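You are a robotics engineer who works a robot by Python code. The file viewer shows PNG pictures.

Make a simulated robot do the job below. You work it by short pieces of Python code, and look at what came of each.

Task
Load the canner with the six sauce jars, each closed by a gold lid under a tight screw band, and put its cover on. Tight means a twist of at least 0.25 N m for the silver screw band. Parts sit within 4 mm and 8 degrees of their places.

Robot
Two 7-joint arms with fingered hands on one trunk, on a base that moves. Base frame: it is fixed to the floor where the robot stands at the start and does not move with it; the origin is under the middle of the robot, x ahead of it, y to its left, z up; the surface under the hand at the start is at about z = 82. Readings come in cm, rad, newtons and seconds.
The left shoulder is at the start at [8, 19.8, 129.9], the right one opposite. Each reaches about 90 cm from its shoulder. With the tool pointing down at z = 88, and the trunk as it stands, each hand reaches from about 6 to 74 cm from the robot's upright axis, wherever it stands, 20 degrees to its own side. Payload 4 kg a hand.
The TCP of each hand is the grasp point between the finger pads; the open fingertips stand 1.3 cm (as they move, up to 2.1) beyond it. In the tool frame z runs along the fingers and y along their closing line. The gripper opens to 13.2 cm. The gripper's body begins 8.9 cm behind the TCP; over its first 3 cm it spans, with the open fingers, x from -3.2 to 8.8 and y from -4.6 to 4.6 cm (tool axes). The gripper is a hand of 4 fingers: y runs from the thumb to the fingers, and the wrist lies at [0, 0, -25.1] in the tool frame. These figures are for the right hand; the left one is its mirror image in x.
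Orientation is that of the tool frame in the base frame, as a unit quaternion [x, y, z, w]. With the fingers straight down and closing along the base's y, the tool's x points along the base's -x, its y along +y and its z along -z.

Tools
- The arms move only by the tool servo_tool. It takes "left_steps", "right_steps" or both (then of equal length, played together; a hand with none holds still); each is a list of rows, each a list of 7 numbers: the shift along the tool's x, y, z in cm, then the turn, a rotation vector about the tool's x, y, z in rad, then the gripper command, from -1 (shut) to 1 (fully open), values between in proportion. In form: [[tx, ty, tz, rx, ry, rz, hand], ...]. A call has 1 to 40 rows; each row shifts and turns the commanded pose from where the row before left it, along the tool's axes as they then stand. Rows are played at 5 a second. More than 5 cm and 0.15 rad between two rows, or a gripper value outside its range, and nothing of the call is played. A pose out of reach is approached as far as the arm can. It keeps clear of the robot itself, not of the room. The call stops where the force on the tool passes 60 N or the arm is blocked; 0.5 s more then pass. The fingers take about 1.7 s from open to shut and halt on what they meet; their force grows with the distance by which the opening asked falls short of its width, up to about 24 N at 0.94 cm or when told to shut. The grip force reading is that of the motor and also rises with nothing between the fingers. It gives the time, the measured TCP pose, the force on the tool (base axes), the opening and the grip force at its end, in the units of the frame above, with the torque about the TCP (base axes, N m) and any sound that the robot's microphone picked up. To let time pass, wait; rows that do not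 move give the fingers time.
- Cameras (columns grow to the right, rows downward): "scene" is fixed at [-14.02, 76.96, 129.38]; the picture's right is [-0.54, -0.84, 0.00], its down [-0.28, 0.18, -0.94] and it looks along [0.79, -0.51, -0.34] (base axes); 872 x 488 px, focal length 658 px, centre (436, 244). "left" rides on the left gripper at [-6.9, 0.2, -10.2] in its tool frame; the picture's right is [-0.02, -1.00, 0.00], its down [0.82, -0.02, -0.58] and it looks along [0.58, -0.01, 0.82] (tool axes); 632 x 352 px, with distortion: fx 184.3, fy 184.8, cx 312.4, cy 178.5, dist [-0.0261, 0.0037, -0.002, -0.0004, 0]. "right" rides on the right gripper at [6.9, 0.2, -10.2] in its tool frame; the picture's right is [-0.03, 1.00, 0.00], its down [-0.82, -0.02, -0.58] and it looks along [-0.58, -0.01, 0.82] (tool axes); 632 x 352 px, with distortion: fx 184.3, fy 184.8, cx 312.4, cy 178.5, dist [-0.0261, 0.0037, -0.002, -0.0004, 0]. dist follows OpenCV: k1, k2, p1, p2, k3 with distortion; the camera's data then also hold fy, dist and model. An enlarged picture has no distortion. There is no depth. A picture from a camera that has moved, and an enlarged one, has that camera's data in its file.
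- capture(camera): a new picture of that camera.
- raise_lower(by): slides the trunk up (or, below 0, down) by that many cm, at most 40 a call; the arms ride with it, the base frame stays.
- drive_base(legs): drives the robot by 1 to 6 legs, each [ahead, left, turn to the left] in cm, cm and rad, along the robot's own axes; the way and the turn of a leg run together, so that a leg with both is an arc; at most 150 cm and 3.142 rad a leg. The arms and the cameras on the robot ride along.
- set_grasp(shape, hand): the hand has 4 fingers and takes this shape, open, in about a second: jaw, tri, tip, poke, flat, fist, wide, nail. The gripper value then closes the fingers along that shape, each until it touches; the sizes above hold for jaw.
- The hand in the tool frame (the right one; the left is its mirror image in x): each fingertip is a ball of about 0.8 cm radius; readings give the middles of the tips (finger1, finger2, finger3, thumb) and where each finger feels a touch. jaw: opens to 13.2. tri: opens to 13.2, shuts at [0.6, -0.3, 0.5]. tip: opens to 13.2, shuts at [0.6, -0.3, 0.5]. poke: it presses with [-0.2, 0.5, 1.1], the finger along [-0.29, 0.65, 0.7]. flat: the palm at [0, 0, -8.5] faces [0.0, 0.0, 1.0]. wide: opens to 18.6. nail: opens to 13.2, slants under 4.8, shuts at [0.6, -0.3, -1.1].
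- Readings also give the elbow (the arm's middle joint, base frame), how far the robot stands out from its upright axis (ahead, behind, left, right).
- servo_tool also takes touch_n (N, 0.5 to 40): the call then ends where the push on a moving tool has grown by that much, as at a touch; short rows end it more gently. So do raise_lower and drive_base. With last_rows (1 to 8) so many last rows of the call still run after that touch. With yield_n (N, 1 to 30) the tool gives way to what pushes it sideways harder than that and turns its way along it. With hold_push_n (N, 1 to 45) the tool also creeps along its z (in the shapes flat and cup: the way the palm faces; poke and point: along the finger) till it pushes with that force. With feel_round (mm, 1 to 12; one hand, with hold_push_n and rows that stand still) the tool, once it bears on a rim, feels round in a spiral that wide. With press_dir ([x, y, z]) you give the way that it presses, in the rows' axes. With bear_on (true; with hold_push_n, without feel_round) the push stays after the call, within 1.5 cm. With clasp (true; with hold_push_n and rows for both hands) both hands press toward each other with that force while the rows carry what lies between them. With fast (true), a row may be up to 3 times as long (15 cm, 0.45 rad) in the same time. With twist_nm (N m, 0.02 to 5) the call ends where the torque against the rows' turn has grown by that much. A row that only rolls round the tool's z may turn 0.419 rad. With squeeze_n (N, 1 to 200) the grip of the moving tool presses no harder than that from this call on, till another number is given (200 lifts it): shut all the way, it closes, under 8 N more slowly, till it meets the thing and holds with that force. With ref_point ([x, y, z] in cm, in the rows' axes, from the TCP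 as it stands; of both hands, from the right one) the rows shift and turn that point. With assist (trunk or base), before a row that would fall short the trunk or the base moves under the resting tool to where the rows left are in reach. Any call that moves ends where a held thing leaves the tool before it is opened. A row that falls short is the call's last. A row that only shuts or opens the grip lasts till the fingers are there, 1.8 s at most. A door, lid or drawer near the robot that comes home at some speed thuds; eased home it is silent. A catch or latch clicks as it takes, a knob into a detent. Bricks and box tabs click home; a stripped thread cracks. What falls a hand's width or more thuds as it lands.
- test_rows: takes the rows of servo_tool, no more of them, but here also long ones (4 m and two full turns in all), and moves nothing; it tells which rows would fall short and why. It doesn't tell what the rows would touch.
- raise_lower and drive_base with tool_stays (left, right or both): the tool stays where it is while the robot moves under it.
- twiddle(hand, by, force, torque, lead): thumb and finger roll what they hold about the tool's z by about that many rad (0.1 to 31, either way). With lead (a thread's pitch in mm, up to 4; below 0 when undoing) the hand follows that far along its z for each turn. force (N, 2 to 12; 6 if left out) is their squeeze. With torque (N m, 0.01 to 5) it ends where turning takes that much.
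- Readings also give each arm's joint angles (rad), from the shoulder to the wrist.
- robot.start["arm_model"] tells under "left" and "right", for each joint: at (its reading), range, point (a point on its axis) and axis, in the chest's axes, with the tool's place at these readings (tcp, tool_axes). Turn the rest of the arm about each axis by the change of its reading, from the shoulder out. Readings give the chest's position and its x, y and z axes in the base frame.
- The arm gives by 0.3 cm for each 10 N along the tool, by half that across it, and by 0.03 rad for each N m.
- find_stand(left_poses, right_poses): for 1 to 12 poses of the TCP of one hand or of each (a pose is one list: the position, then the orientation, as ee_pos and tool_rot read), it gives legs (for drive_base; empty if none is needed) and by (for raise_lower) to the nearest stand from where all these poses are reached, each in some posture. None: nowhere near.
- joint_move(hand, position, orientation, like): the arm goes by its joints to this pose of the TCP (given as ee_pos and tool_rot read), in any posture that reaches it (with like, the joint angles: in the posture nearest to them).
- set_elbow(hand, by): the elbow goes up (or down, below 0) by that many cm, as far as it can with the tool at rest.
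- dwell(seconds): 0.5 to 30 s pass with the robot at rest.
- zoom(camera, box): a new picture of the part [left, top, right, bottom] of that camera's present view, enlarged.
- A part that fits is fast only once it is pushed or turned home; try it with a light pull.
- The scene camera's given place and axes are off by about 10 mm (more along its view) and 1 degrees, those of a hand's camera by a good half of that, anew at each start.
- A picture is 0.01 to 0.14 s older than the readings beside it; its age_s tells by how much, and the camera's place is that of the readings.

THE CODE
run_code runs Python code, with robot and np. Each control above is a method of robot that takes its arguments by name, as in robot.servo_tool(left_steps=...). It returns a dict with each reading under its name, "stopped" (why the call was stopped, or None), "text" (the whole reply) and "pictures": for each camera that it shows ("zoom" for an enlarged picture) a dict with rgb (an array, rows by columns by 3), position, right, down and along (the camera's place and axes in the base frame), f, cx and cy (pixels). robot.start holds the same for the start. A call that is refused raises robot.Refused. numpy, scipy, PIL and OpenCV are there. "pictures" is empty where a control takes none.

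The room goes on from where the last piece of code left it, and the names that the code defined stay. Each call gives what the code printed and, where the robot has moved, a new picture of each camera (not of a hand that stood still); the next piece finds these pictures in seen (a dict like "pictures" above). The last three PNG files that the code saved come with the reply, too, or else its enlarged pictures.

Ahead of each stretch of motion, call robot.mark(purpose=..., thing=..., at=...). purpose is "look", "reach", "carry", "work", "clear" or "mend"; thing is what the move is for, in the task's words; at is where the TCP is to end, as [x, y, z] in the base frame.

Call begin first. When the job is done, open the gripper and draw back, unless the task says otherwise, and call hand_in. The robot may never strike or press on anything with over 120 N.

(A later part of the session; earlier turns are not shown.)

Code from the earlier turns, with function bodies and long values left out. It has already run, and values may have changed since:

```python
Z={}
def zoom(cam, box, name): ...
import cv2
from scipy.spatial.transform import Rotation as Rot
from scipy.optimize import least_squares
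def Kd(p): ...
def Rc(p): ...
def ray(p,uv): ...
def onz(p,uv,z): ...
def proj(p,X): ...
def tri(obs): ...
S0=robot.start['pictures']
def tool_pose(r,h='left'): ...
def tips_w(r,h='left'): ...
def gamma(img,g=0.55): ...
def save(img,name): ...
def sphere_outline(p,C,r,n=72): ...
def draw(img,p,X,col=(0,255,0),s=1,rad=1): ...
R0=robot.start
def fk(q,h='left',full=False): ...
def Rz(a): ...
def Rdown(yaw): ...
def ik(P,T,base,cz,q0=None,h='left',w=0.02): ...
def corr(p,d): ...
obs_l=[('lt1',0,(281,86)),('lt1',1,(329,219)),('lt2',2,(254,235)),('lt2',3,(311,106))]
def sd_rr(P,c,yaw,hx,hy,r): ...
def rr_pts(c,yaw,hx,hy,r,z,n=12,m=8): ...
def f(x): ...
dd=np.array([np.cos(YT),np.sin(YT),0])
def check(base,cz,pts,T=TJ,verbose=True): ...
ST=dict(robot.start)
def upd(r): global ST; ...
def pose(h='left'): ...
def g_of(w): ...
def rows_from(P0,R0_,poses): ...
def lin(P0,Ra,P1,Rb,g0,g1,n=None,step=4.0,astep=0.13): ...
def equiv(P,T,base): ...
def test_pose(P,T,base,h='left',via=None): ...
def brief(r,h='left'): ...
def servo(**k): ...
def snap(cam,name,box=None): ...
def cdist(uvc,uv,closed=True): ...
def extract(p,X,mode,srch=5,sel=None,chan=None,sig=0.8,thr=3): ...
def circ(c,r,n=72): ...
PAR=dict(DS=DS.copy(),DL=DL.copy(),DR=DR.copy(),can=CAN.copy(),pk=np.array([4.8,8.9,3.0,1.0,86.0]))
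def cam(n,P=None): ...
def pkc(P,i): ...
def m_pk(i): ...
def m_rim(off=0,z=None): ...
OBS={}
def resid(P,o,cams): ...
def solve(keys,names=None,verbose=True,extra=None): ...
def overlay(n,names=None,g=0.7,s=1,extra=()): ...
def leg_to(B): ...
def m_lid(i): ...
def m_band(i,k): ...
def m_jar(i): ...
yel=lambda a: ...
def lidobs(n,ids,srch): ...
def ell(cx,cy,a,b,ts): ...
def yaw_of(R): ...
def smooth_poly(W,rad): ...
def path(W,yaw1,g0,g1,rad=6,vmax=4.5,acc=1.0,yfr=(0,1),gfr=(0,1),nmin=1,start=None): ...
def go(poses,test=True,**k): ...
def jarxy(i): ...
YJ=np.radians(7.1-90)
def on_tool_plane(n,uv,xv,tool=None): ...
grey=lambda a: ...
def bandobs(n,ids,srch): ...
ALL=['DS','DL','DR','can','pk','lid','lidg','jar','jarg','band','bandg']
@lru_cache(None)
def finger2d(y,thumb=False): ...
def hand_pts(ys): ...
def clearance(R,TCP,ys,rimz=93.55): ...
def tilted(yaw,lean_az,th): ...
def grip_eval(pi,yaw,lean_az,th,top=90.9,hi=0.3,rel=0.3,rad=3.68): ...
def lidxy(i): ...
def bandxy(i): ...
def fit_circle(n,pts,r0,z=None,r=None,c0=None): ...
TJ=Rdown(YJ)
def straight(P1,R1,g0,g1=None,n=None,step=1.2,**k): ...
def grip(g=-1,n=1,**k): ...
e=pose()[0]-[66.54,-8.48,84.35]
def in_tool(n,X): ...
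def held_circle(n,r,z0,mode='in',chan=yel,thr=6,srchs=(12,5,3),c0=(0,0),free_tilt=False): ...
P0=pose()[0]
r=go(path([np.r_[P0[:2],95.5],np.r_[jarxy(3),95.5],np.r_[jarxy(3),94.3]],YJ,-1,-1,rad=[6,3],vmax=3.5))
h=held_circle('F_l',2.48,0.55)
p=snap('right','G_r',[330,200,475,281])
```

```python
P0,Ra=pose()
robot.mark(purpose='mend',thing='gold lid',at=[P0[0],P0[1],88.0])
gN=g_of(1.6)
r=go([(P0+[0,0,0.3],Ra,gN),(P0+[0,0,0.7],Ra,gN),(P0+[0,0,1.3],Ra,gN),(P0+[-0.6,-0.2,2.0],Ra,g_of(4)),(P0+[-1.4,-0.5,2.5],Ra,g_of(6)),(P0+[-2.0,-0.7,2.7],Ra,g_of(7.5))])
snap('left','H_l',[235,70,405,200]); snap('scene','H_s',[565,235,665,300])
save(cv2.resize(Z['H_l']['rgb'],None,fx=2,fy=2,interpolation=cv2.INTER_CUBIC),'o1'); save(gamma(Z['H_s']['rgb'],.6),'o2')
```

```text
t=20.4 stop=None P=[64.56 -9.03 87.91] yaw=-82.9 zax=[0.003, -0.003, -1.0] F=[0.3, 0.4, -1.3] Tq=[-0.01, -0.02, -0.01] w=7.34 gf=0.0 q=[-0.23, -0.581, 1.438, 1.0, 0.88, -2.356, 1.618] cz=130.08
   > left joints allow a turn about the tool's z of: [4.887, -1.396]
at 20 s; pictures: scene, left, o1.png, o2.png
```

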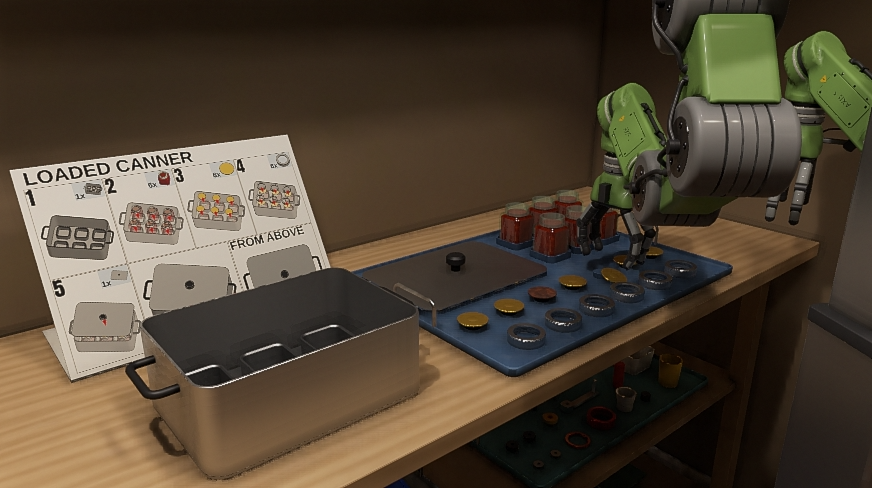

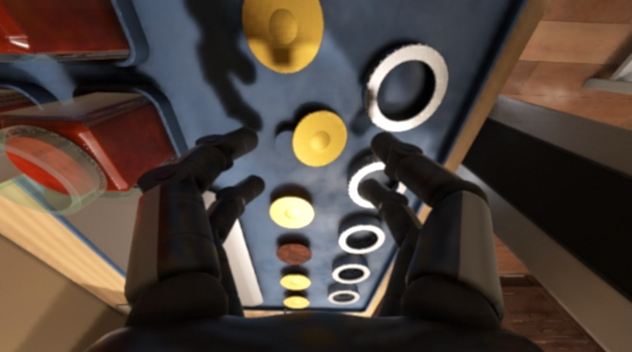

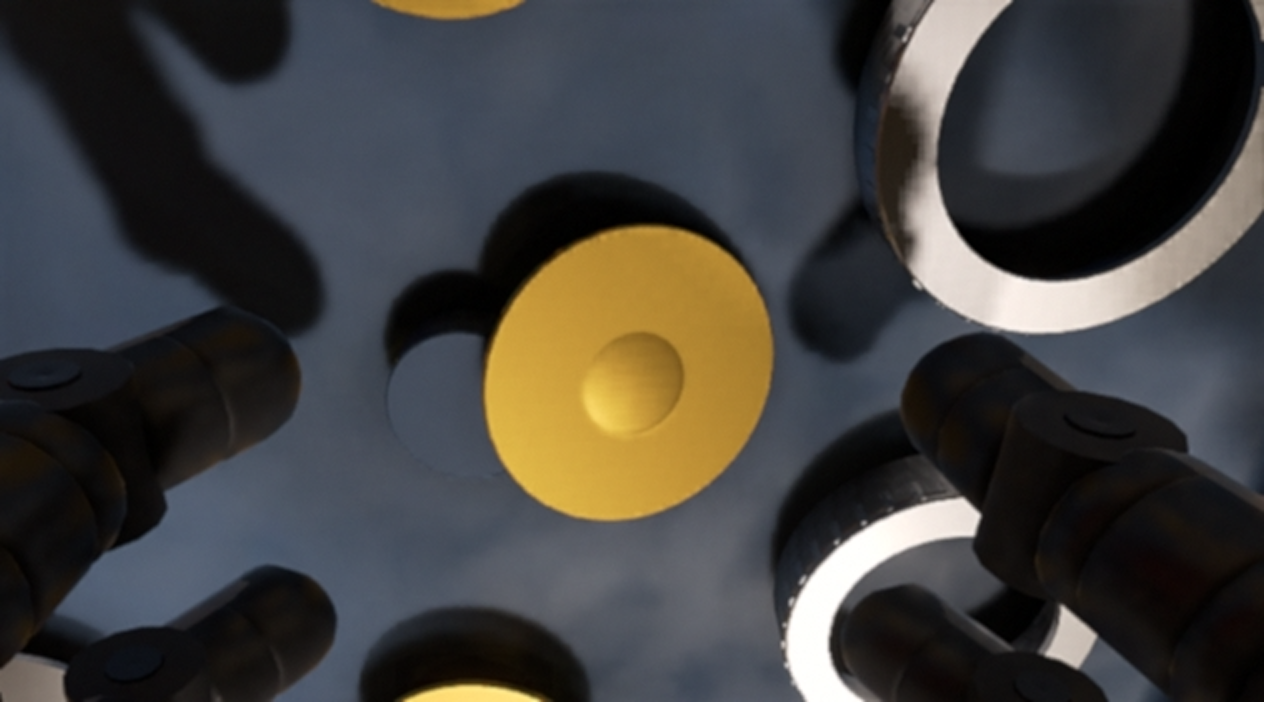

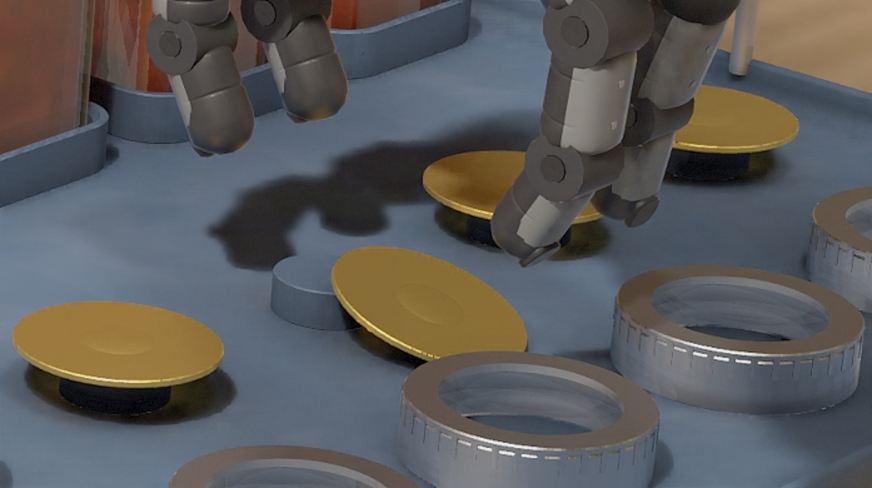

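```python
def disc(x,r=2.48,n=72): 
    return np.array(x[:3])+circ((0,0,0),r,n)@Rot.from_rotvec([x[3],x[4],0]).as_matrix().T
def fit_disc(views,x0,r=2.48,srchs=(6,3),init=None):
    x=np.array(x0,float)
    if init:
        x=least_squares(lambda x:np.concatenate([cdist(proj(cam(n),disc(x,r)),np.array(p,float)) for n,p in init]),x).x
    for sr in srchs:
        obs=[(n,extract(cam(n),disc(x,r),'in',sr,chan=yel,thr=6)) for n in views]
        s=least_squares(lambda x:np.concatenate([cdist(proj(cam(n),disc(x,r)),p) for n,p in obs]),x,loss='soft_l1'); x=s.x
    nrm=Rot.from_rotvec([x[3],x[4],0]).as_matrix()[:,2]
    print('disc',x[:3],'tilt',round(np.degrees(np.arccos(nrm[2])),1),'down az',round(np.degrees(np.arctan2(nrm[1],nrm[0])),1),'rms',np.sqrt(np.mean(s.fun**2)).round(2),[len(p) for n,p in obs],'zrange',disc(x,r)[:,2].min().round(2),disc(x,r)[:,2].max().round(2))
    return x
xl=fit_disc(['H_l','H_s'],[63.9,-9.3,83.4,0.1,-0.3],init=[('H_l',np.array([(484,390),(520,290),(650,225),(745,270),(774,360),(730,465),(610,521),(520,485)])/2),('H_s',[(331,275),(375,246),(450,264),(510,302),(527,340),(400,350),(350,310)])])
pp=np.array([(388,405),(405,358),(450,333),(420,462),(470,476)])/2
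ps=[(272,272),(290,259),(320,255),(290,286),(325,292)]
s=least_squares(lambda x:np.r_[cdist(proj(cam('H_l'),circ(x[:3],x[3])),pp),cdist(proj(cam('H_s'),circ(x[:3],x[3])),np.array(ps,float))],[66.5,-8.5,83.7,1.4]); print('stand',s.x)
s2=least_squares(lambda z:cdist(proj(cam('H_s'),circ(np.r_[s.x[:2],z],s.x[3])),np.array([(290,322),(325,330),(350,328)],float)),[82.6]); print('floor',s2.x)
print(on_tool_plane('H_s',[(522,264),(556,248)],2.2), ST['left_fingertips'])
```

```text
disc [63.84 -9.31 83.4 ] tilt 19.5 down az -165.0 rms 1.33 [72, 53] zrange 82.57 84.23
stand [66.54 -8.48 83.55  1.25]
floor [82.62]
[[ 2.2  -4.63  1.46]
 [ 2.2  -5.47  0.8 ]] [[-1.78, 4.43, 0.48], [1.8, 4.4, 0.51], [1.83, -4.41, 0.6], [-1.84, -4.47, 0.55]]
at 20 s; pictures: none, as the robot has not moved
```

```python
def descend(P1,R1,g,fr=(0.3,0.62,0.85,0.96,1.0),**k):
    P0,Ra=pose(); P1=np.array(P1,float); rv=Rot.from_matrix(R1@Ra.T).as_rotvec(); ps=[]
    for t in fr:
        a=min(1,t*1.6); P=P0+(P1-P0)*[a,a,t]; ps.append((P,Rot.from_rotvec(rv*a).as_matrix()@Ra,g))
    return go(ps,**k)
def trim(P1,R1,g,txy=0.15,tz=0.12,gain=1.15,**k):
    P0,Ra=pose(); e=np.array(P1)-P0
    if np.hypot(*e[:2])>txy or abs(e[2])>tz:
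        print('trim',e); return go([(P0+gain*e,R1,g)],**k)
robot.mark(purpose='reach',thing='gold lid',at=[*lidxy(3),84.1])
r=go(path([np.r_[lidxy(3),88.2],np.r_[lidxy(3),86.5]],YJ,g_of(7.5),g_of(5.5),rad=2,vmax=2.5,acc=0.5))
snap('left','I_l',[235,60,405,200]); lidobs('I_l',[3],8); lidobs('I_l',[3],3)
c=fit_circle('I_l',OBS['I_l_L3'][3],2.48,z=83.86); print(c,lidxy(3))
T=np.r_[c[:2],84.1]
r=descend(T,TJ,g_of(5.5)); print(pose()[0]-T, r['left_fingertips'])
save(gamma(snap('scene','I_s',[525,245,625,310])['rgb'],.6),'o2')
```

```text
t=22.5 stop=None P=[65.55 -0.4  86.44] yaw=-82.9 zax=[0.003, -0.003, -1.0] F=[0.3, 0.1, 0.7] Tq=[0.0, -0.05, 0.03] w=5.36 gf=0.1 q=[0.003, -0.703, 1.4, 1.159, 0.878, -2.353, 1.381] cz=129.74
   > left joints allow a turn about the tool's z of: [4.712, -1.745]
[65.51 -0.58  2.46] [65.6  -0.57]
t=23.7 stop=None P=[65.44 -0.45 84.08] yaw=-82.8 zax=[-0.002, 0.004, -1.0] F=[0.2, 1.2, 2.3] Tq=[0.03, -0.11, 0.05] w=5.41 gf=0.1 q=[-0.005, -0.672, 1.33, 1.148, 0.826, -2.278, 1.34] cz=129.75
   > left_touch: [[-1.98, 3.56, 1.49], [1.65, 3.66, 1.52], -, -]
   > left joints allow a turn about the tool's z of: [4.712, -1.745]
[-0.07  0.13 -0.02] [[-1.77, 3.44, 0.59], [1.8, 3.43, 0.56], [1.76, -3.55, 0.49], [-1.9, -3.51, 0.59]]
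at 24 s; pictures: scene, left, o2.png
```

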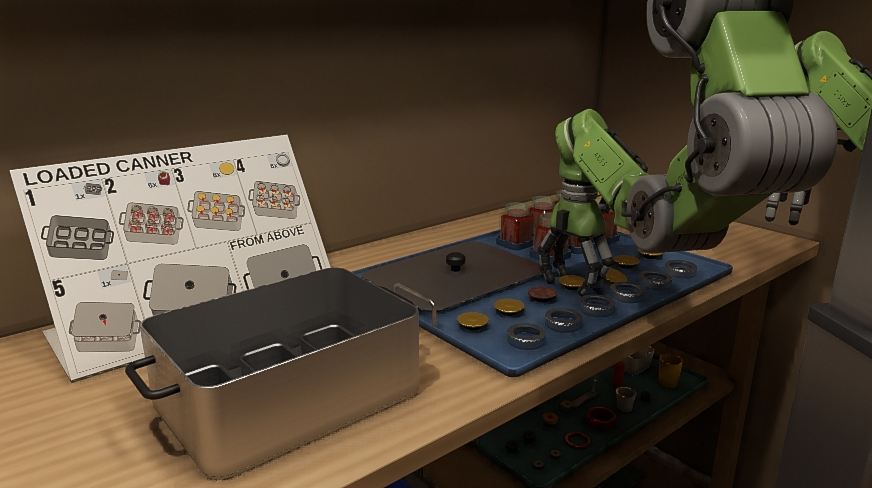

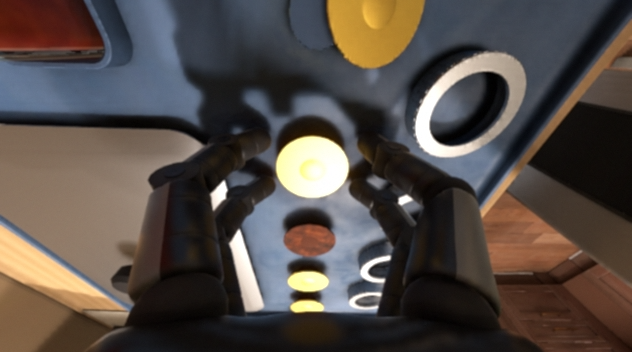

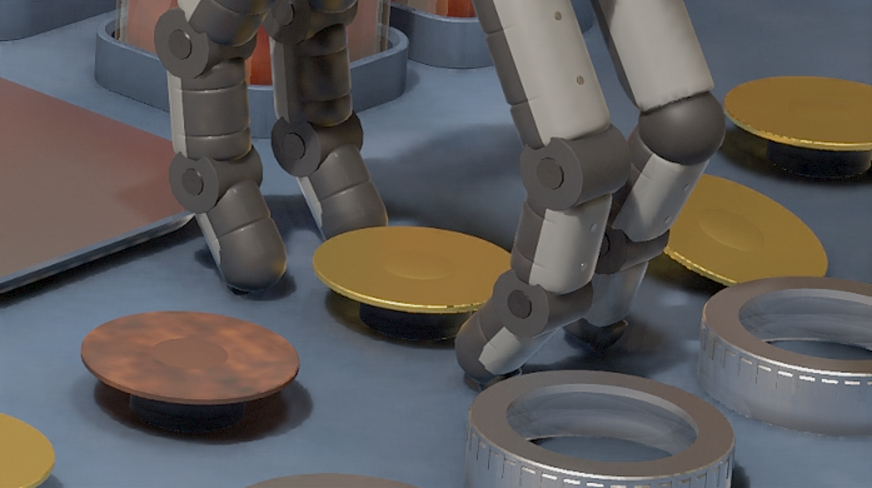

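```python
GL=g_of(3.1)
r=grip(GL,squeeze_n=4)
snap('left','J_g',[235,110,405,240]); h=held_circle('J_g',2.48,0.0); print(h[:3])
save(overlay('J_g',s=2,extra=[h[3]]),'o1')
save(gamma(snap('scene','J_s',[525,245,625,310])['rgb'],.6),'o2')
```

```text
t=26.0 stop=stopped in row 1 (left hand): the held thing left the tool; the commanded pose is now the measured one P=[65.4  -0.42 84.09] yaw=-82.9 zax=[-0.004, 0.004, -1.0] F=[-0.4, -0.5, 1.9] Tq=[0.0, -0.01, 0.04] w=3.13 gf=0.1 q=[-0.003, -0.672, 1.332, 1.147, 0.829, -2.281, 1.34] cz=129.74
   > left_touch: [[-1.95, 2.33, 1.43], -, -, -]
   > left joints allow a turn about the tool's z of: [4.712, -1.745]
   > stopped in row 1 (left hand): the held thing left the tool; the commanded pose is now the measured one
tips [[-1.8, 2.2, 0.58], [1.82, 2.36, 0.46], [1.76, -2.25, 0.55], [-1.91, -2.37, 0.49]]
(array([-0.07,  0.38,  0.2 ]), 47, 1.6845808777338287)
at 26 s; pictures: scene, left, o1.png, o2.png
```

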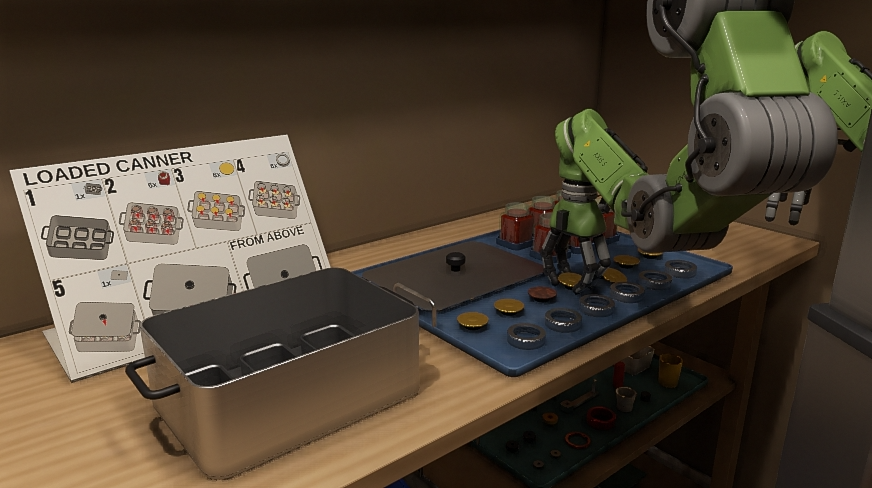

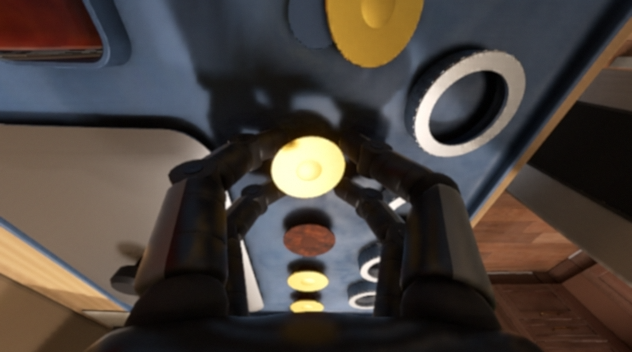

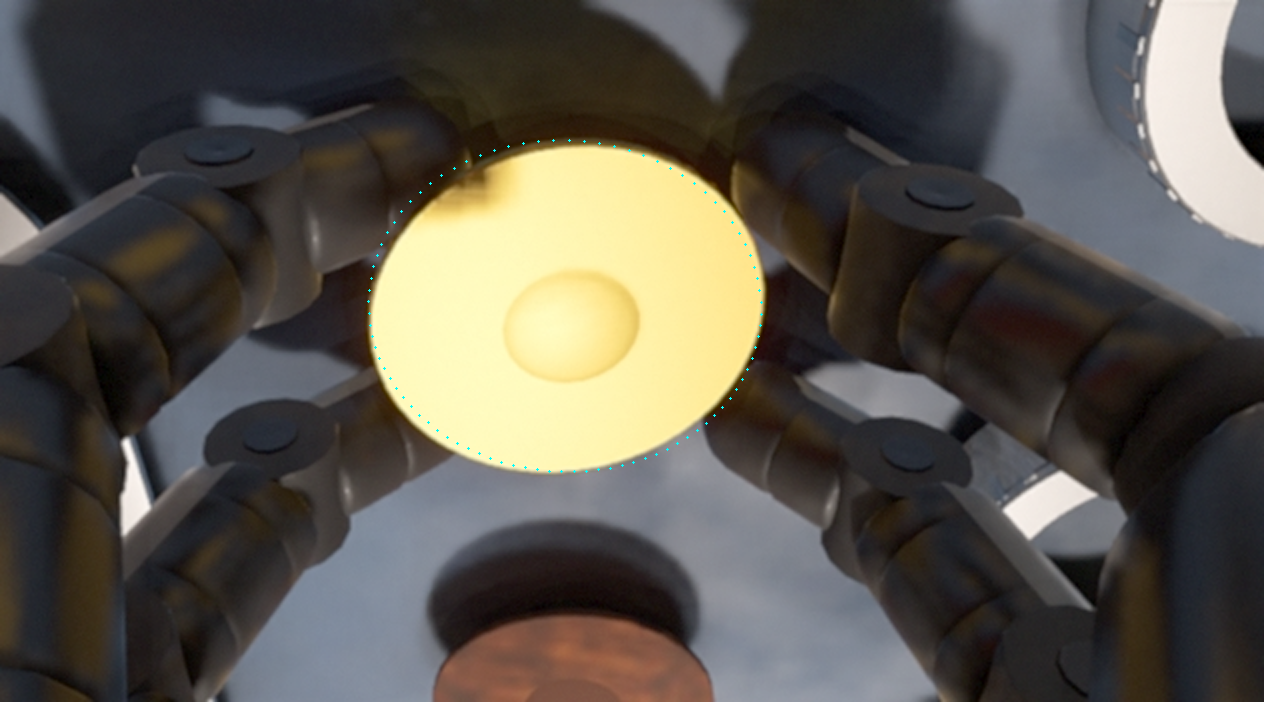

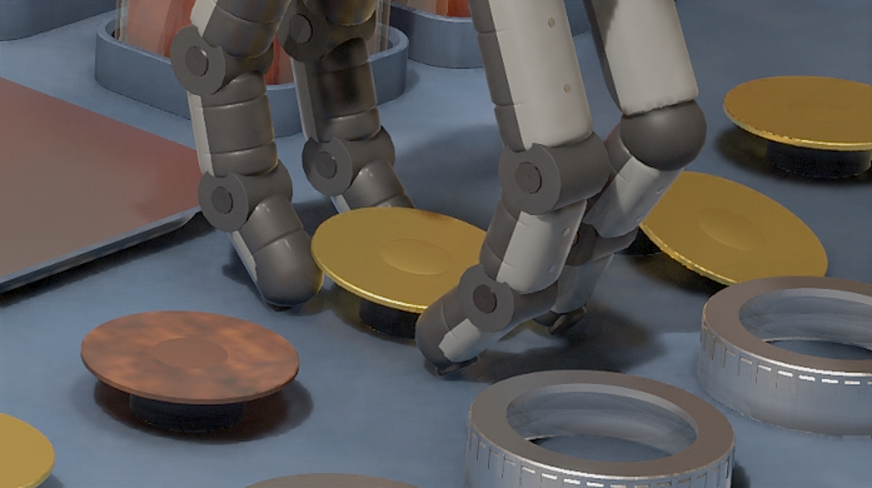

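```python
def held_disc(n,x0=None,r=2.48,srchs=(12,6,3),also=None):
    P,R=Z[n]['tool']
    x=np.r_[P+R@np.array([0,0.15,0.1]),0,0] if x0 is None else x0
    x=fit_disc([n]+([also] if also else []),x,r,srchs)
    X=(disc(x,r,180)-P)@R; out=[]
    for t in Z[n]['tips']:
        d=X-t; k=np.linalg.norm(d,axis=1).argmin(); out.append((round(float(np.linalg.norm(d[k])),2),round(float(np.degrees(np.arcsin(-d[k,2]/np.linalg.norm(d[k])))))))
    print('in tool',R.T@(x[:3]-P),'dist,angle',out)
    return x
x=held_disc('J_g'); x=held_disc('J_g',x,srchs=(5,3),also='J_s')
```

```text
disc [65.71 -0.53 84.08] tilt 9.2 down az 173.8 rms 0.25 [71] zrange 83.68 84.47
in tool [-0.14  0.29  0.01] dist,angle [(0.94, 82), (0.76, 60), (0.74, 12), (0.76, 15)]
disc [65.7  -0.54 84.08] tilt 8.7 down az 175.4 rms 0.85 [71, 46] zrange 83.7 84.45
in tool [-0.15  0.29  0.01] dist,angle [(0.91, 85), (0.77, 59), (0.75, 14), (0.75, 16)]
at 26 s; pictures: none, as the robot has not moved
```

```python
robot.mark(purpose='carry',thing='gold lid',at=[*jarxy(3),91.4])
P0,Ra=pose()
r=go([(P0+[0,0,z],Ra,GL) for z in (0.2,0.5,0.85,1.1,1.2)]); print(r['left_fingertips'])
snap('left','K_g',[235,110,405,240]); x[:3]+=pose()[0]-P0
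x=held_disc('K_g',x)
save(overlay('K_g',s=2,extra=[disc(x)]),'o1')
save(gamma(snap('scene','K_s',[525,245,625,310])['rgb'],.6),'o2')
```

```text
t=26.9 stop=stopped in row 1 (left hand): the held thing left the tool; the commanded pose is now the measured one P=[65.41 -0.42 84.09] yaw=-82.8 zax=[-0.006, 0.005, -1.0] F=[-0.5, 0.1, 2.0] Tq=[0.0, -0.05, -0.03] w=3.14 gf=0.1 q=[-0.003, -0.674, 1.332, 1.148, 0.829, -2.281, 1.34] cz=129.74
   > left_touch: [[-1.92, 2.29, 1.52], [1.62, 2.25, 1.16], -, -]
   > left joints allow a turn about the tool's z of: [4.712, -1.745]
   > stopped in row 1 (left hand): the held thing left the tool; the commanded pose is now the measured one
[[-1.8, 2.2, 0.58], [1.77, 2.35, 0.51], [1.77, -2.42, 0.55], [-1.91, -2.37, 0.49]]
disc [65.59 -0.45 84.02] tilt 8.0 down az -176.2 rms 0.33 [72] zrange 83.68 84.37
in tool [-0.05  0.17  0.07] dist,angle [(0.84, 75), (0.79, 61), (0.73, 14), (0.7, 12)]
at 27 s; pictures: scene, o1.png, o2.png
```

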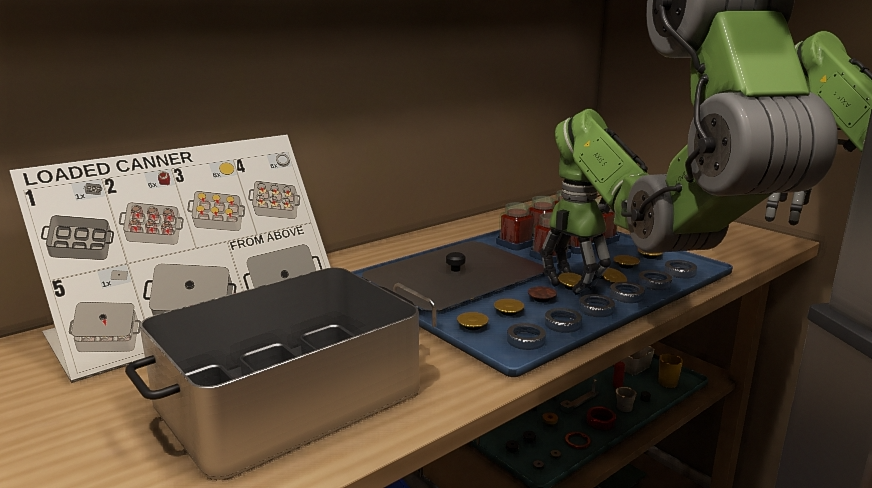

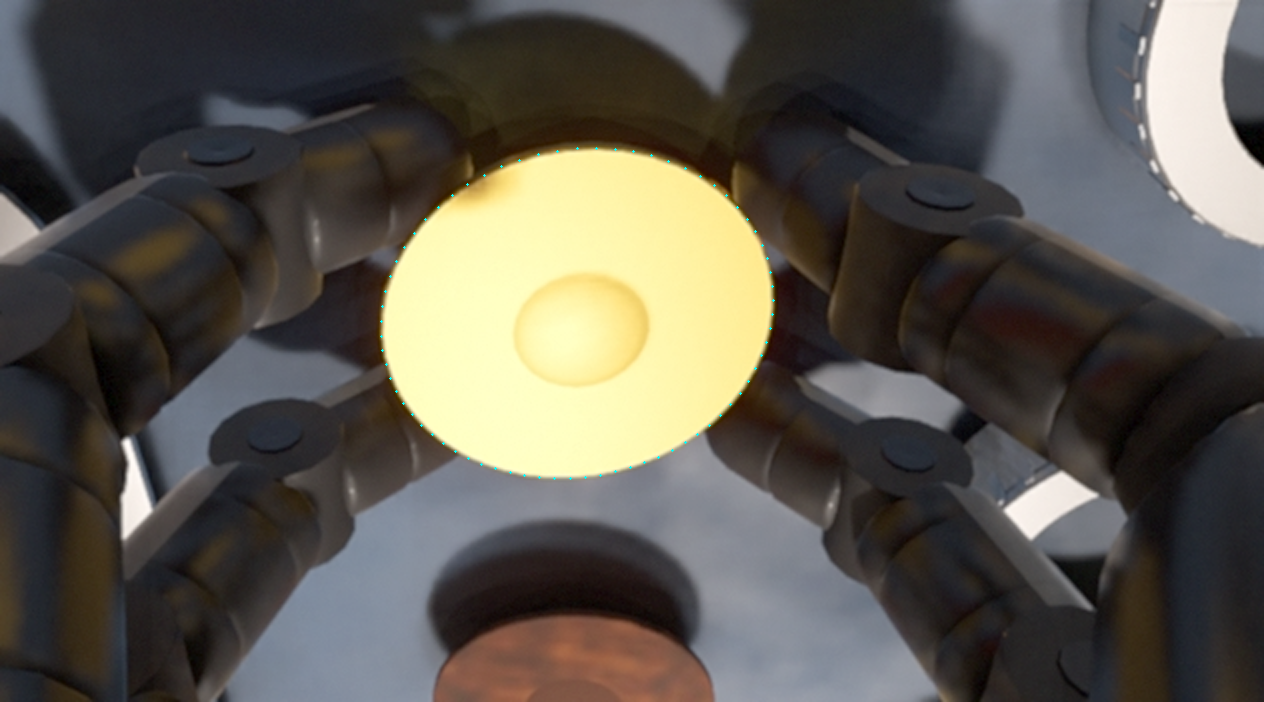

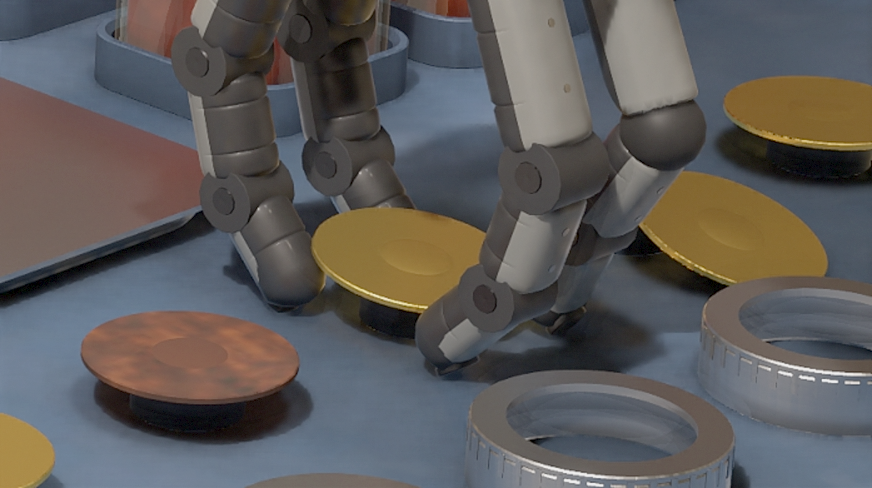

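```python
P0,Ra=pose()
r=go([(P0+[0,0,z],Ra,GL) for z in (0.25,0.55,0.9,1.15,1.25)]); print(r['left_fingertips'])
snap('left','K_g',[235,110,405,240]); x[:3]+=pose()[0]-P0
x=held_disc('K_g',x)
save(overlay('K_g',s=2,extra=[disc(x)]),'o1')
save(gamma(snap('scene','K_s',[525,245,625,310])['rgb'],.6),'o2')
```

```text
t=28.2 stop=None P=[65.44 -0.62 85.39] yaw=-82.9 zax=[-0.006, 0.002, -1.0] F=[0.3, -0.1, -0.3] Tq=[0.0, -0.01, 0.01] w=3.15 gf=0.2 q=[-0.005, -0.691, 1.382, 1.141, 0.857, -2.325, 1.37] cz=129.74
   > left joints allow a turn about the tool's z of: [4.712, -1.745]
[[-1.77, 2.36, 0.5], [1.77, 2.35, 0.51], [1.77, -2.42, 0.55], [-1.91, -2.37, 0.49]]
disc [65.48 -0.39 85.36] tilt 7.9 down az -172.3 rms 0.23 [72] zrange 85.02 85.7
in tool [0.22 0.07 0.03] dist,angle [(0.93, 52), (0.82, 69), (0.52, 24), (0.8, 14)]
at 28 s; pictures: scene, left, o1.png, o2.png
```

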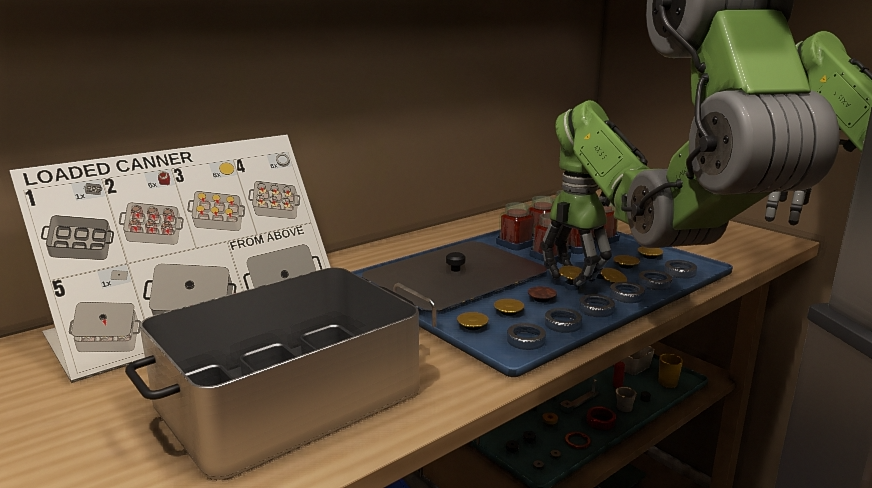

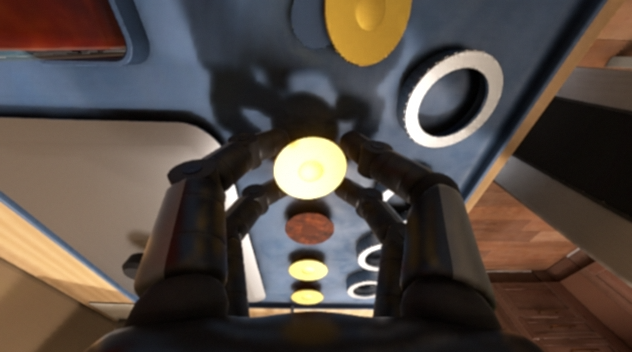

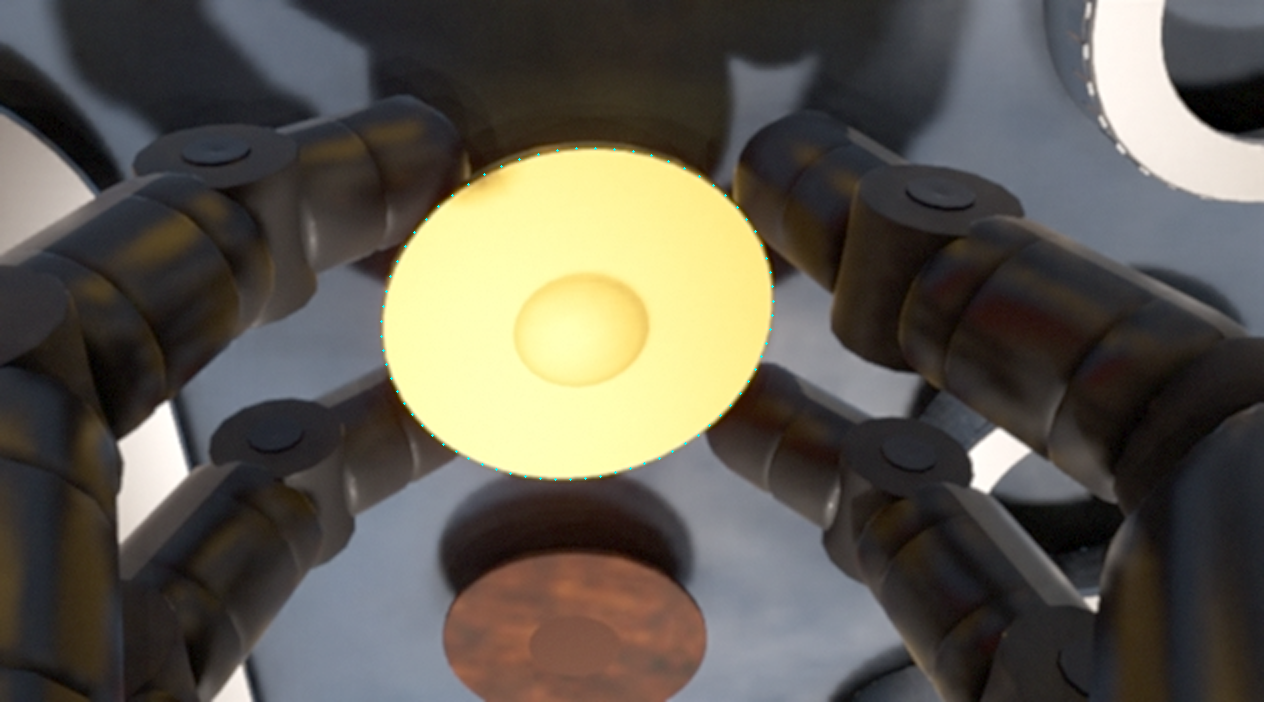

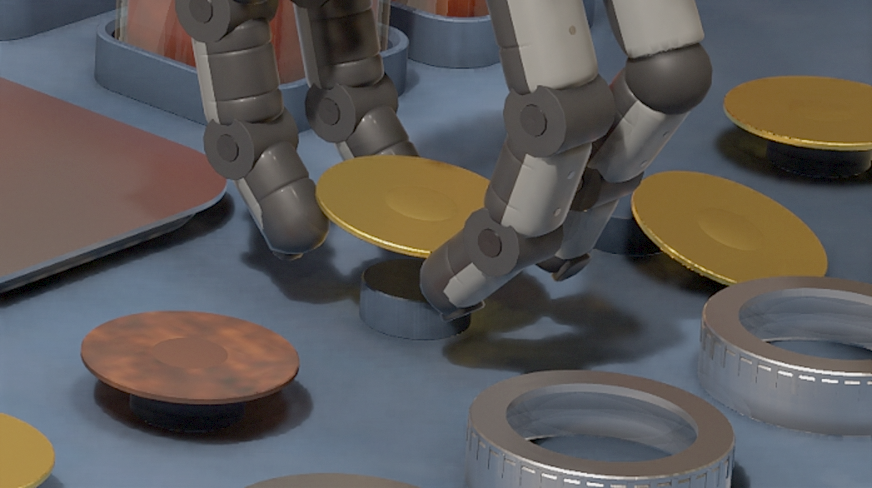

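```python
rc=robot.capture(camera='left'); print([k for k in rc.keys()], rc['text'][:300])
P_,R_=tool_pose(R0); c0=S0['left']; MP=R_.T@(np.array(c0['position'])-P_); MR=R_.T@Rc(c0); print(MP,MR.T.round(3))
def tool_from_cam(p):
    R=Rc(p)@MR.T; return np.array(p['position'])-R@MP,R
for n in ['A_can','B_lids','C_j','D_t','E_l','E_g','I_l','J_g','K_g']:
    P,R=tool_from_cam(Z[n]); P2,R2=Z[n]['tool']; print(n,P-P2,np.degrees(Rot.from_matrix(R@R2.T).as_rotvec()))
print(tool_from_cam(rc['pictures']['left'])[0], pose()[0])
```

```text
['stopped', 'text', 'taken', 'pictures'] taken
[ -6.74   0.23 -10.03] [[-0.02 -1.    0.  ]
 [ 0.82 -0.02 -0.58]
 [ 0.58 -0.01  0.82]]
A_can [-0.36 -0.19  0.13] [-0.03  0.13  0.11]
B_lids [-0.22 -0.06  0.13] [-0.13  0.15  0.07]
C_j [-0.04 -0.23  0.12] [-0.09  0.04  0.06]
D_t [-0.01 -0.22  0.1 ] [-0.07  0.01  0.16]
E_l [-0.19 -0.2   0.17] [-0.03 -0.06  0.1 ]
E_g [ 0.13 -0.28  0.09] [ 0.08 -0.06  0.05]
I_l [-0.17 -0.17  0.01] [-0.05  0.18  0.13]
J_g [-0.09 -0.32  0.14] [-0.1   0.14  0.18]
K_g [-0.21 -0.07  0.2 ] [-0.04  0.03  0.19]
[65.23 -0.69 85.59] [65.44 -0.62 85.39]
at 28 s; pictures: none, as the robot has not moved
```

```python
names=['A_can','B_lids','C_j','D_t','E_l','E_g','I_l','J_g','K_g']
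MR=Rot.from_matrix([Z[n]['tool'][1].T@Rc(Z[n]) for n in names]).mean().as_matrix(); MP=np.array([-6.9,0.17,-10.18])
for n in Z:
    if Z[n].get('cam')=='left':
        Z[n]['tool']=tool_from_cam(Z[n])
        if 'tips' not in Z[n]: Z[n]['tips']=np.array(R0['left_fingertips'])
def snap(cam_,name,box=None):
    r=robot.zoom(camera=cam_,box=box) if box is not None else robot.capture(camera=cam_)
    p=dict(r['pictures']['zoom' if box is not None else cam_]); p['cam']=cam_
    p['tool']=tool_from_cam(p) if cam_=='left' else pose(); p['tips']=np.array(ST['left_fingertips'])
    Z[name]=p; return p
def pose(h='left'):
    if h!='left': return tool_pose(ST,h)
    return tool_from_cam(robot.capture(camera='left')['pictures']['left'])
def tipw(n,i): P,R=Z[n]['tool']; return P+R@Z[n]['tips'][i]
for n,i,uv in obs_l: OBS[f'lt{i}']=(n,'pt',lambda P,X=tipw(n,i):X,np.array(uv,float),3)
sil={'D_t':{0:[(283,210),(268,160),(272,262)],1:[(321,520),(305,475),(303,575)],2:[(902,552),(920,500),(925,600)],3:[(978,240),(1000,182),(1000,295)]},
     'E_l':{0:[(414,440),(400,405),(398,485)],1:[(437,632),(425,603),(422,668)],2:[(758,652),(772,617),(772,685)],3:[(801,455),(815,418),(818,497)]},
     'K_g':{0:[(469,165),(450,118)],3:[(734,185),(752,135)]}}
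for n,dct in sil.items():
    for i,v in dct.items(): OBS[f'{n}_t{i}']=(n,'sil',lambda P,c,X=tipw(n,i):sphere_outline(c,X,0.8,48),np.array(v,float)/2-.25,4.)
for k in ['E_l_L4','I_l_L3']: OBS[k]=OBS[k][:4]+(3.0,)
solve(ALL,verbose=False); print(PAR['DL'][:3],np.degrees(PAR['DL'][3:]),PAR['lidg'],PAR['jarg'],PAR['bandg'])
cams={}; print({k:(resid(PAR,o,cams)*o[4]).round(1).tolist() for k,o in OBS.items() if '_t' in k and o[1]=='sil' or k.startswith('lt')})
print('pinched',held_circle('E_g',2.48,0.55)[:3])
x=held_disc('K_g',x,srchs=(8,3))
print(PAR['jar'].reshape(-1,2)); print(PAR['lid'].reshape(-1,2)); print(PAR['band'].reshape(-1,2)); print(PAR['can'])
```

```text
[-0.13  0.21 -0.08] [-0.38  0.04 -0.5 ] [ 2.48 83.9 ] [ 2.47 90.87] [ 2.83  1.98 84.12]
{'lt0': [6.6, -2.3], 'lt1': [3.9, -4.4], 'lt2': [-3.6, -2.5], 'lt3': [-4.2, -0.9], 'D_t_t0': [-2.2, -4.2, -2.2], 'D_t_t1': [3.0, 4.0, -2.2], 'D_t_t2': [-3.7, -2.2, -3.1], 'D_t_t3': [-2.2, -3.2, 0.3], 'E_l_t0': [2.1, -0.0, 1.8], 'E_l_t1': [0.4, 0.0, 0.5], 'E_l_t2': [-1.8, -3.5, -0.1], 'E_l_t3': [0.1, -1.7, 0.7], 'K_g_t0': [2.1, -1.3], 'K_g_t3': [-1.9, 0.2]}
pinched (array([0.13, 0.05, 0.49]), 45, 0.372970218536242)
disc [65.5  -0.35 85.37] tilt 7.8 down az -172.7 rms 0.23 [72] zrange 85.03 85.71
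in tool [0.13 0.22 0.07] dist,angle [(0.8, 60), (0.74, 72), (0.67, 15), (0.85, 10)]
[[ 79.65  -7.85]
 [ 80.62 -15.71]
 [ 81.57 -23.59]
 [ 89.    -6.64]
 [ 89.97 -14.45]
 [ 90.91 -22.37]]
[[ 62.57  23.2 ]
 [ 63.55  15.3 ]
 [ 64.66   7.33]
 [ 65.55  -0.54]
 [ 66.56  -8.46]
 [ 67.58 -16.4 ]
 [ 68.59 -24.32]]
[[ 54.52  19.17]
 [ 55.58  10.85]
 [ 56.64   2.53]
 [ 57.7   -5.8 ]
 [ 58.74 -14.09]
 [ 59.8  -22.43]]
[59.92 54.1   0.13 10.47 14.42  2.55 93.54]
at 28 s; pictures: none, as the robot has not moved
```

```python
P0,Ra=pose(); tgt=jarxy(3)-(TJ@np.array([0.13,0.27,0]))[:2]
r=go(path([np.r_[P0[:2]+[1,-0.3],95.0],np.r_[tgt,95.0],np.r_[tgt,94.0]],YJ,GL,GL,rad=[6,3],vmax=3.2,acc=0.6))
print(r['left_fingertips'])
snap('left','L_l',[235,80,405,230]); x=held_disc('L_l')
save(overlay('L_l',s=2,extra=[m_jar(3)(PAR),disc(x)]),'o1')
snap('scene','L_s',[465,165,590,241]); save(overlay('L_s',extra=[disc(x)[::2],m_jar(3)(PAR)]),'o2')
```

```text
t=31.7 stop=None P=[89.05 -6.84 93.91] yaw=-82.8 zax=[-0.003, 0.003, -1.0] F=[-0.9, 1.3, 0.2] Tq=[0.02, -0.01, 0.02] w=3.15 gf=0.0 q=[0.049, 0.593, 0.771, 0.428, 0.805, -2.246, 1.265] cz=129.94
   > left joints allow a turn about the tool's z of: [4.538, -1.745]
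[[-1.77, 2.36, 0.5], [1.77, 2.35, 0.51], [1.77, -2.42, 0.55], [-1.91, -2.37, 0.49]]
disc [89.06 -6.65 93.76] tilt 8.4 down az -175.8 rms 0.32 [72] zrange 93.4 94.12
in tool [0.11 0.23 0.08] dist,angle [(0.8, 61), (0.74, 72), (0.68, 13), (0.84, 9)]
at 32 s; pictures: scene, left, o1.png, o2.png
```

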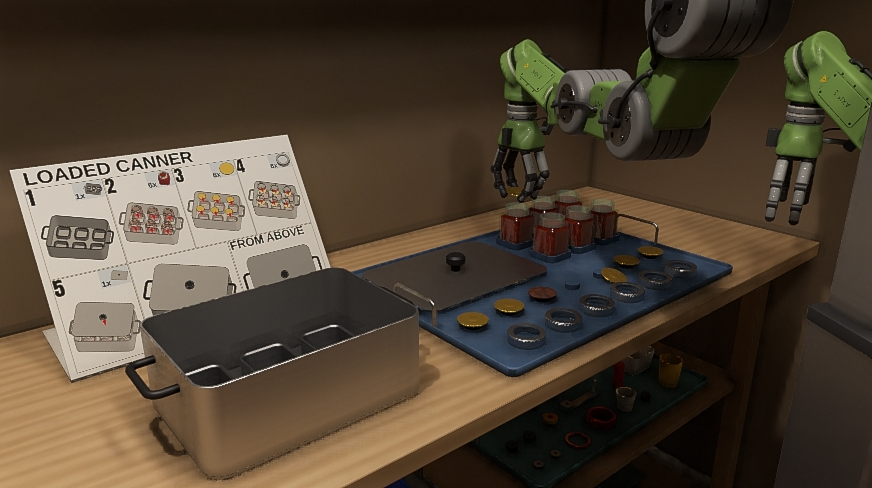

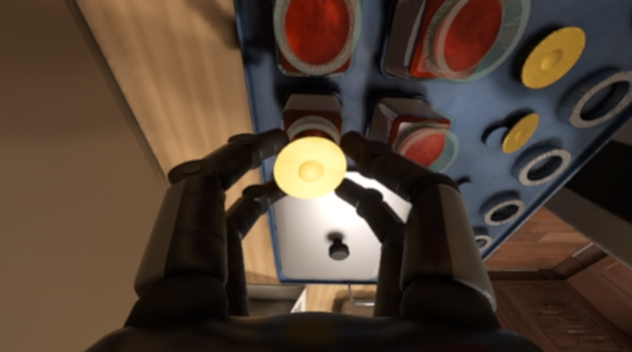

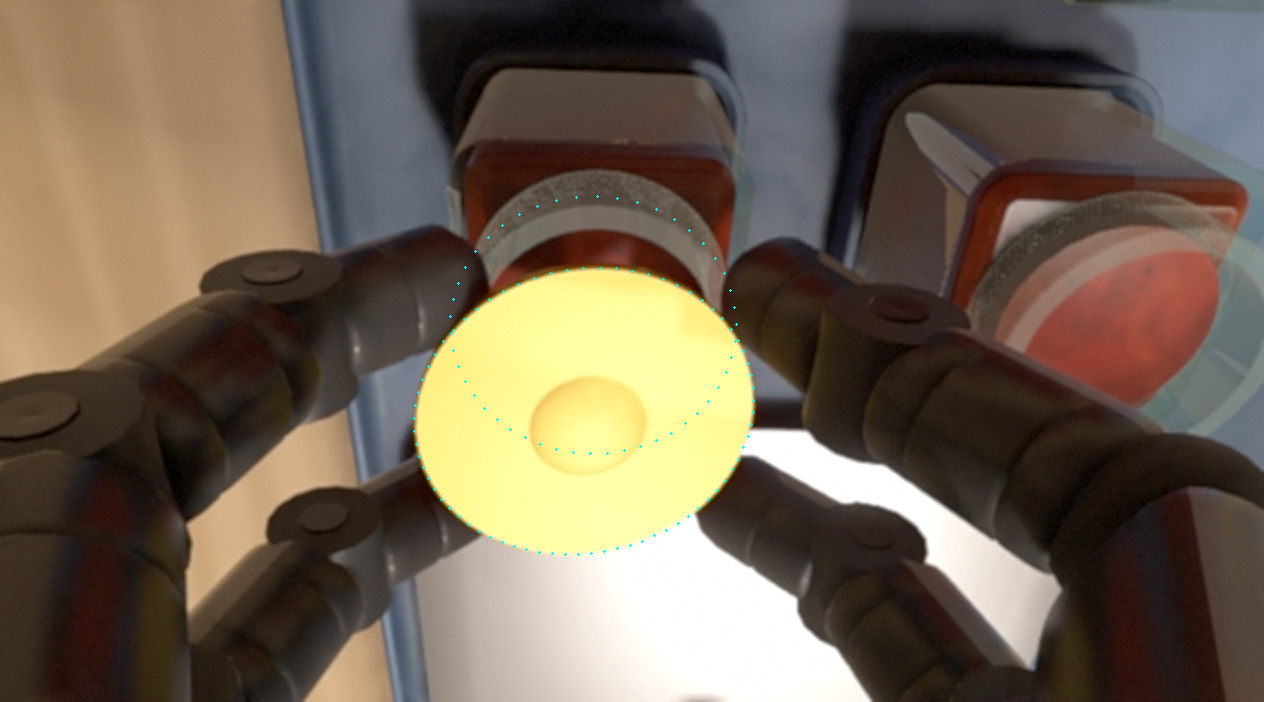

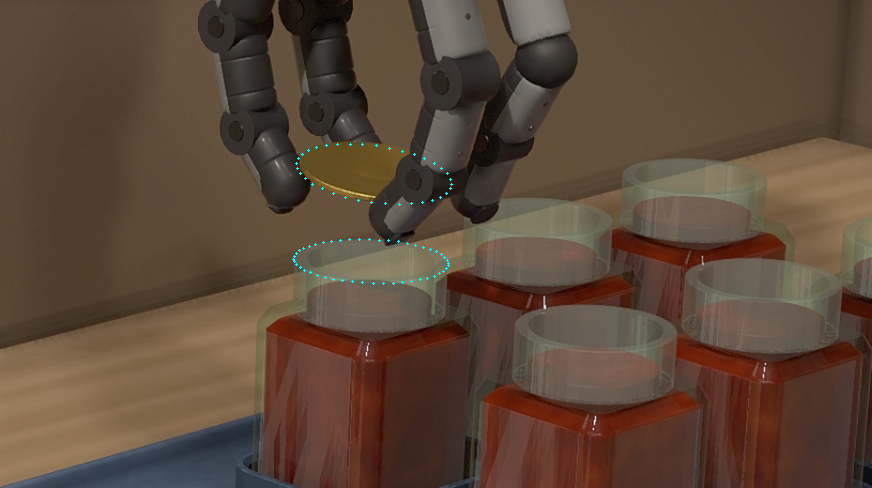

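```python
red=lambda a:(a[...,0]-a[...,1])
def inside(uvc,u): return cv2.pointPolygonTest(uvc.astype(np.float32),(float(u[0]),float(u[1])),True)
def mouth(n,i,excl=None,r=2.03,free=False,ang=(-150,-30)):
    c=cam(n); P,R=Z[n]['tool']; x=np.r_[jarxy(i),r]; z=PAR['jarg'][1]
    ex=None if excl is None else proj(c,excl)
    def sel(u,X):
        t=R.T@(X-np.r_[x[:2],z])
        return t[0]<-0.25*r and (ex is None or inside(ex,u)<-5)
    for sr in (10,5,3):
        pts=extract(c,circ(np.r_[x[:2],z],x[2],120),'out',sr,sel=sel,chan=lambda a:a[...,1]*1.0,thr=3)
        X=onz(c,pts,z)
        if free: s=least_squares(lambda y:np.linalg.norm(X[:,:2]-y[:2],axis=1)-y[2],x,loss='soft_l1',f_scale=.02); x=s.x
        else: s=least_squares(lambda y:np.linalg.norm(X[:,:2]-y,axis=1)-r,x[:2],loss='soft_l1',f_scale=.02); x=np.r_[s.x,r]
    print('mouth',x,len(pts),'rms',np.sqrt(np.mean(s.fun**2)).round(3),'vs model',x[:2]-jarxy(i))
    return x,circ(np.r_[x[:2],z],x[2],60)
m,Xm=mouth('L_l',3,disc(x),free=True)
m,Xm=mouth('L_l',3,disc(x))
m2,Xm2=mouth('C_j',3,free=True)
save(overlay('L_l',s=2,extra=[Xm,circ(np.r_[m[:2],90.87],2.47,60)])[100:500,350:850],'o1')
print('lid - mouth',x[:2]-m[:2])
```

```text
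mouth [88.92 -6.53  2.05] 39 rms 0.003 vs model [-0.08  0.11]
mouth [88.92 -6.55  2.03] 39 rms 0.003 vs model [-0.07  0.09]
mouth [88.99 -6.61  2.03] 50 rms 0.018 vs model [-0.01  0.03]
lid - mouth [ 0.13 -0.1 ]
at 32 s; pictures: o1.png
```

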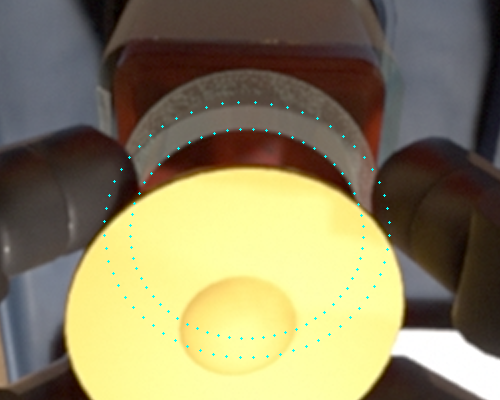

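```python
P0,Ra=pose(); T=np.r_[P0[:2]+(m[:2]-x[:2])-0.08*dd[:2],92.1]
ps=[(P0+(T-P0)*[min(1,1.6*t),min(1,1.6*t),t],TJ,GL) for t in (0.25,0.55,0.8,0.95,1)]
ps+=[(T+[0,0,-0.05],TJ,g_of(3.5)),(T+[0.03,0,-0.2],TJ,g_of(3.85)),(T+[0.08,0,-0.35],TJ,g_of(4.2)),(T+[0.12,0,-0.45],TJ,g_of(4.55))]
r=go(ps); print(r['left_fingertips'])
snap('left','M_l',[235,110,405,240]); x=held_disc('M_l',np.r_[m[:2],91.0,0,0]); print('lid - jar',x[:2]-jarxy(3))
save(overlay('M_l',s=2,extra=[m_jar(3)(PAR),disc(x)]),'o1')
snap('scene','M_s',[470,175,570,240]); save(overlay('M_s'),'o2')
```

```text
t=33.9 stop=None P=[88.81 -6.65 91.69] yaw=-82.8 zax=[0.0, 0.0, -1.0] F=[-0.1, -0.4, -0.3] Tq=[0.03, 0.0, 0.01] w=4.53 gf=0.1 q=[0.052, 0.572, 0.737, 0.449, 0.77, -2.19, 1.227] cz=129.94
   > left joints allow a turn about the tool's z of: [4.363, -1.92]
[[-1.78, 3.06, 0.46], [1.81, 3.13, 0.52], [1.76, -3.06, 0.61], [-1.92, -3.12, 0.48]]
disc [88.94 -6.58 90.98] tilt 0.5 down az 103.8 rms 0.18 [72] zrange 90.96 91.0
in tool [0.02 0.1  0.79] dist,angle [(1.03, -18), (1.08, -15), (1.14, -10), (1.31, -13)]
lid - jar [-0.06  0.05]
at 34 s; pictures: scene, left, o1.png, o2.png
```

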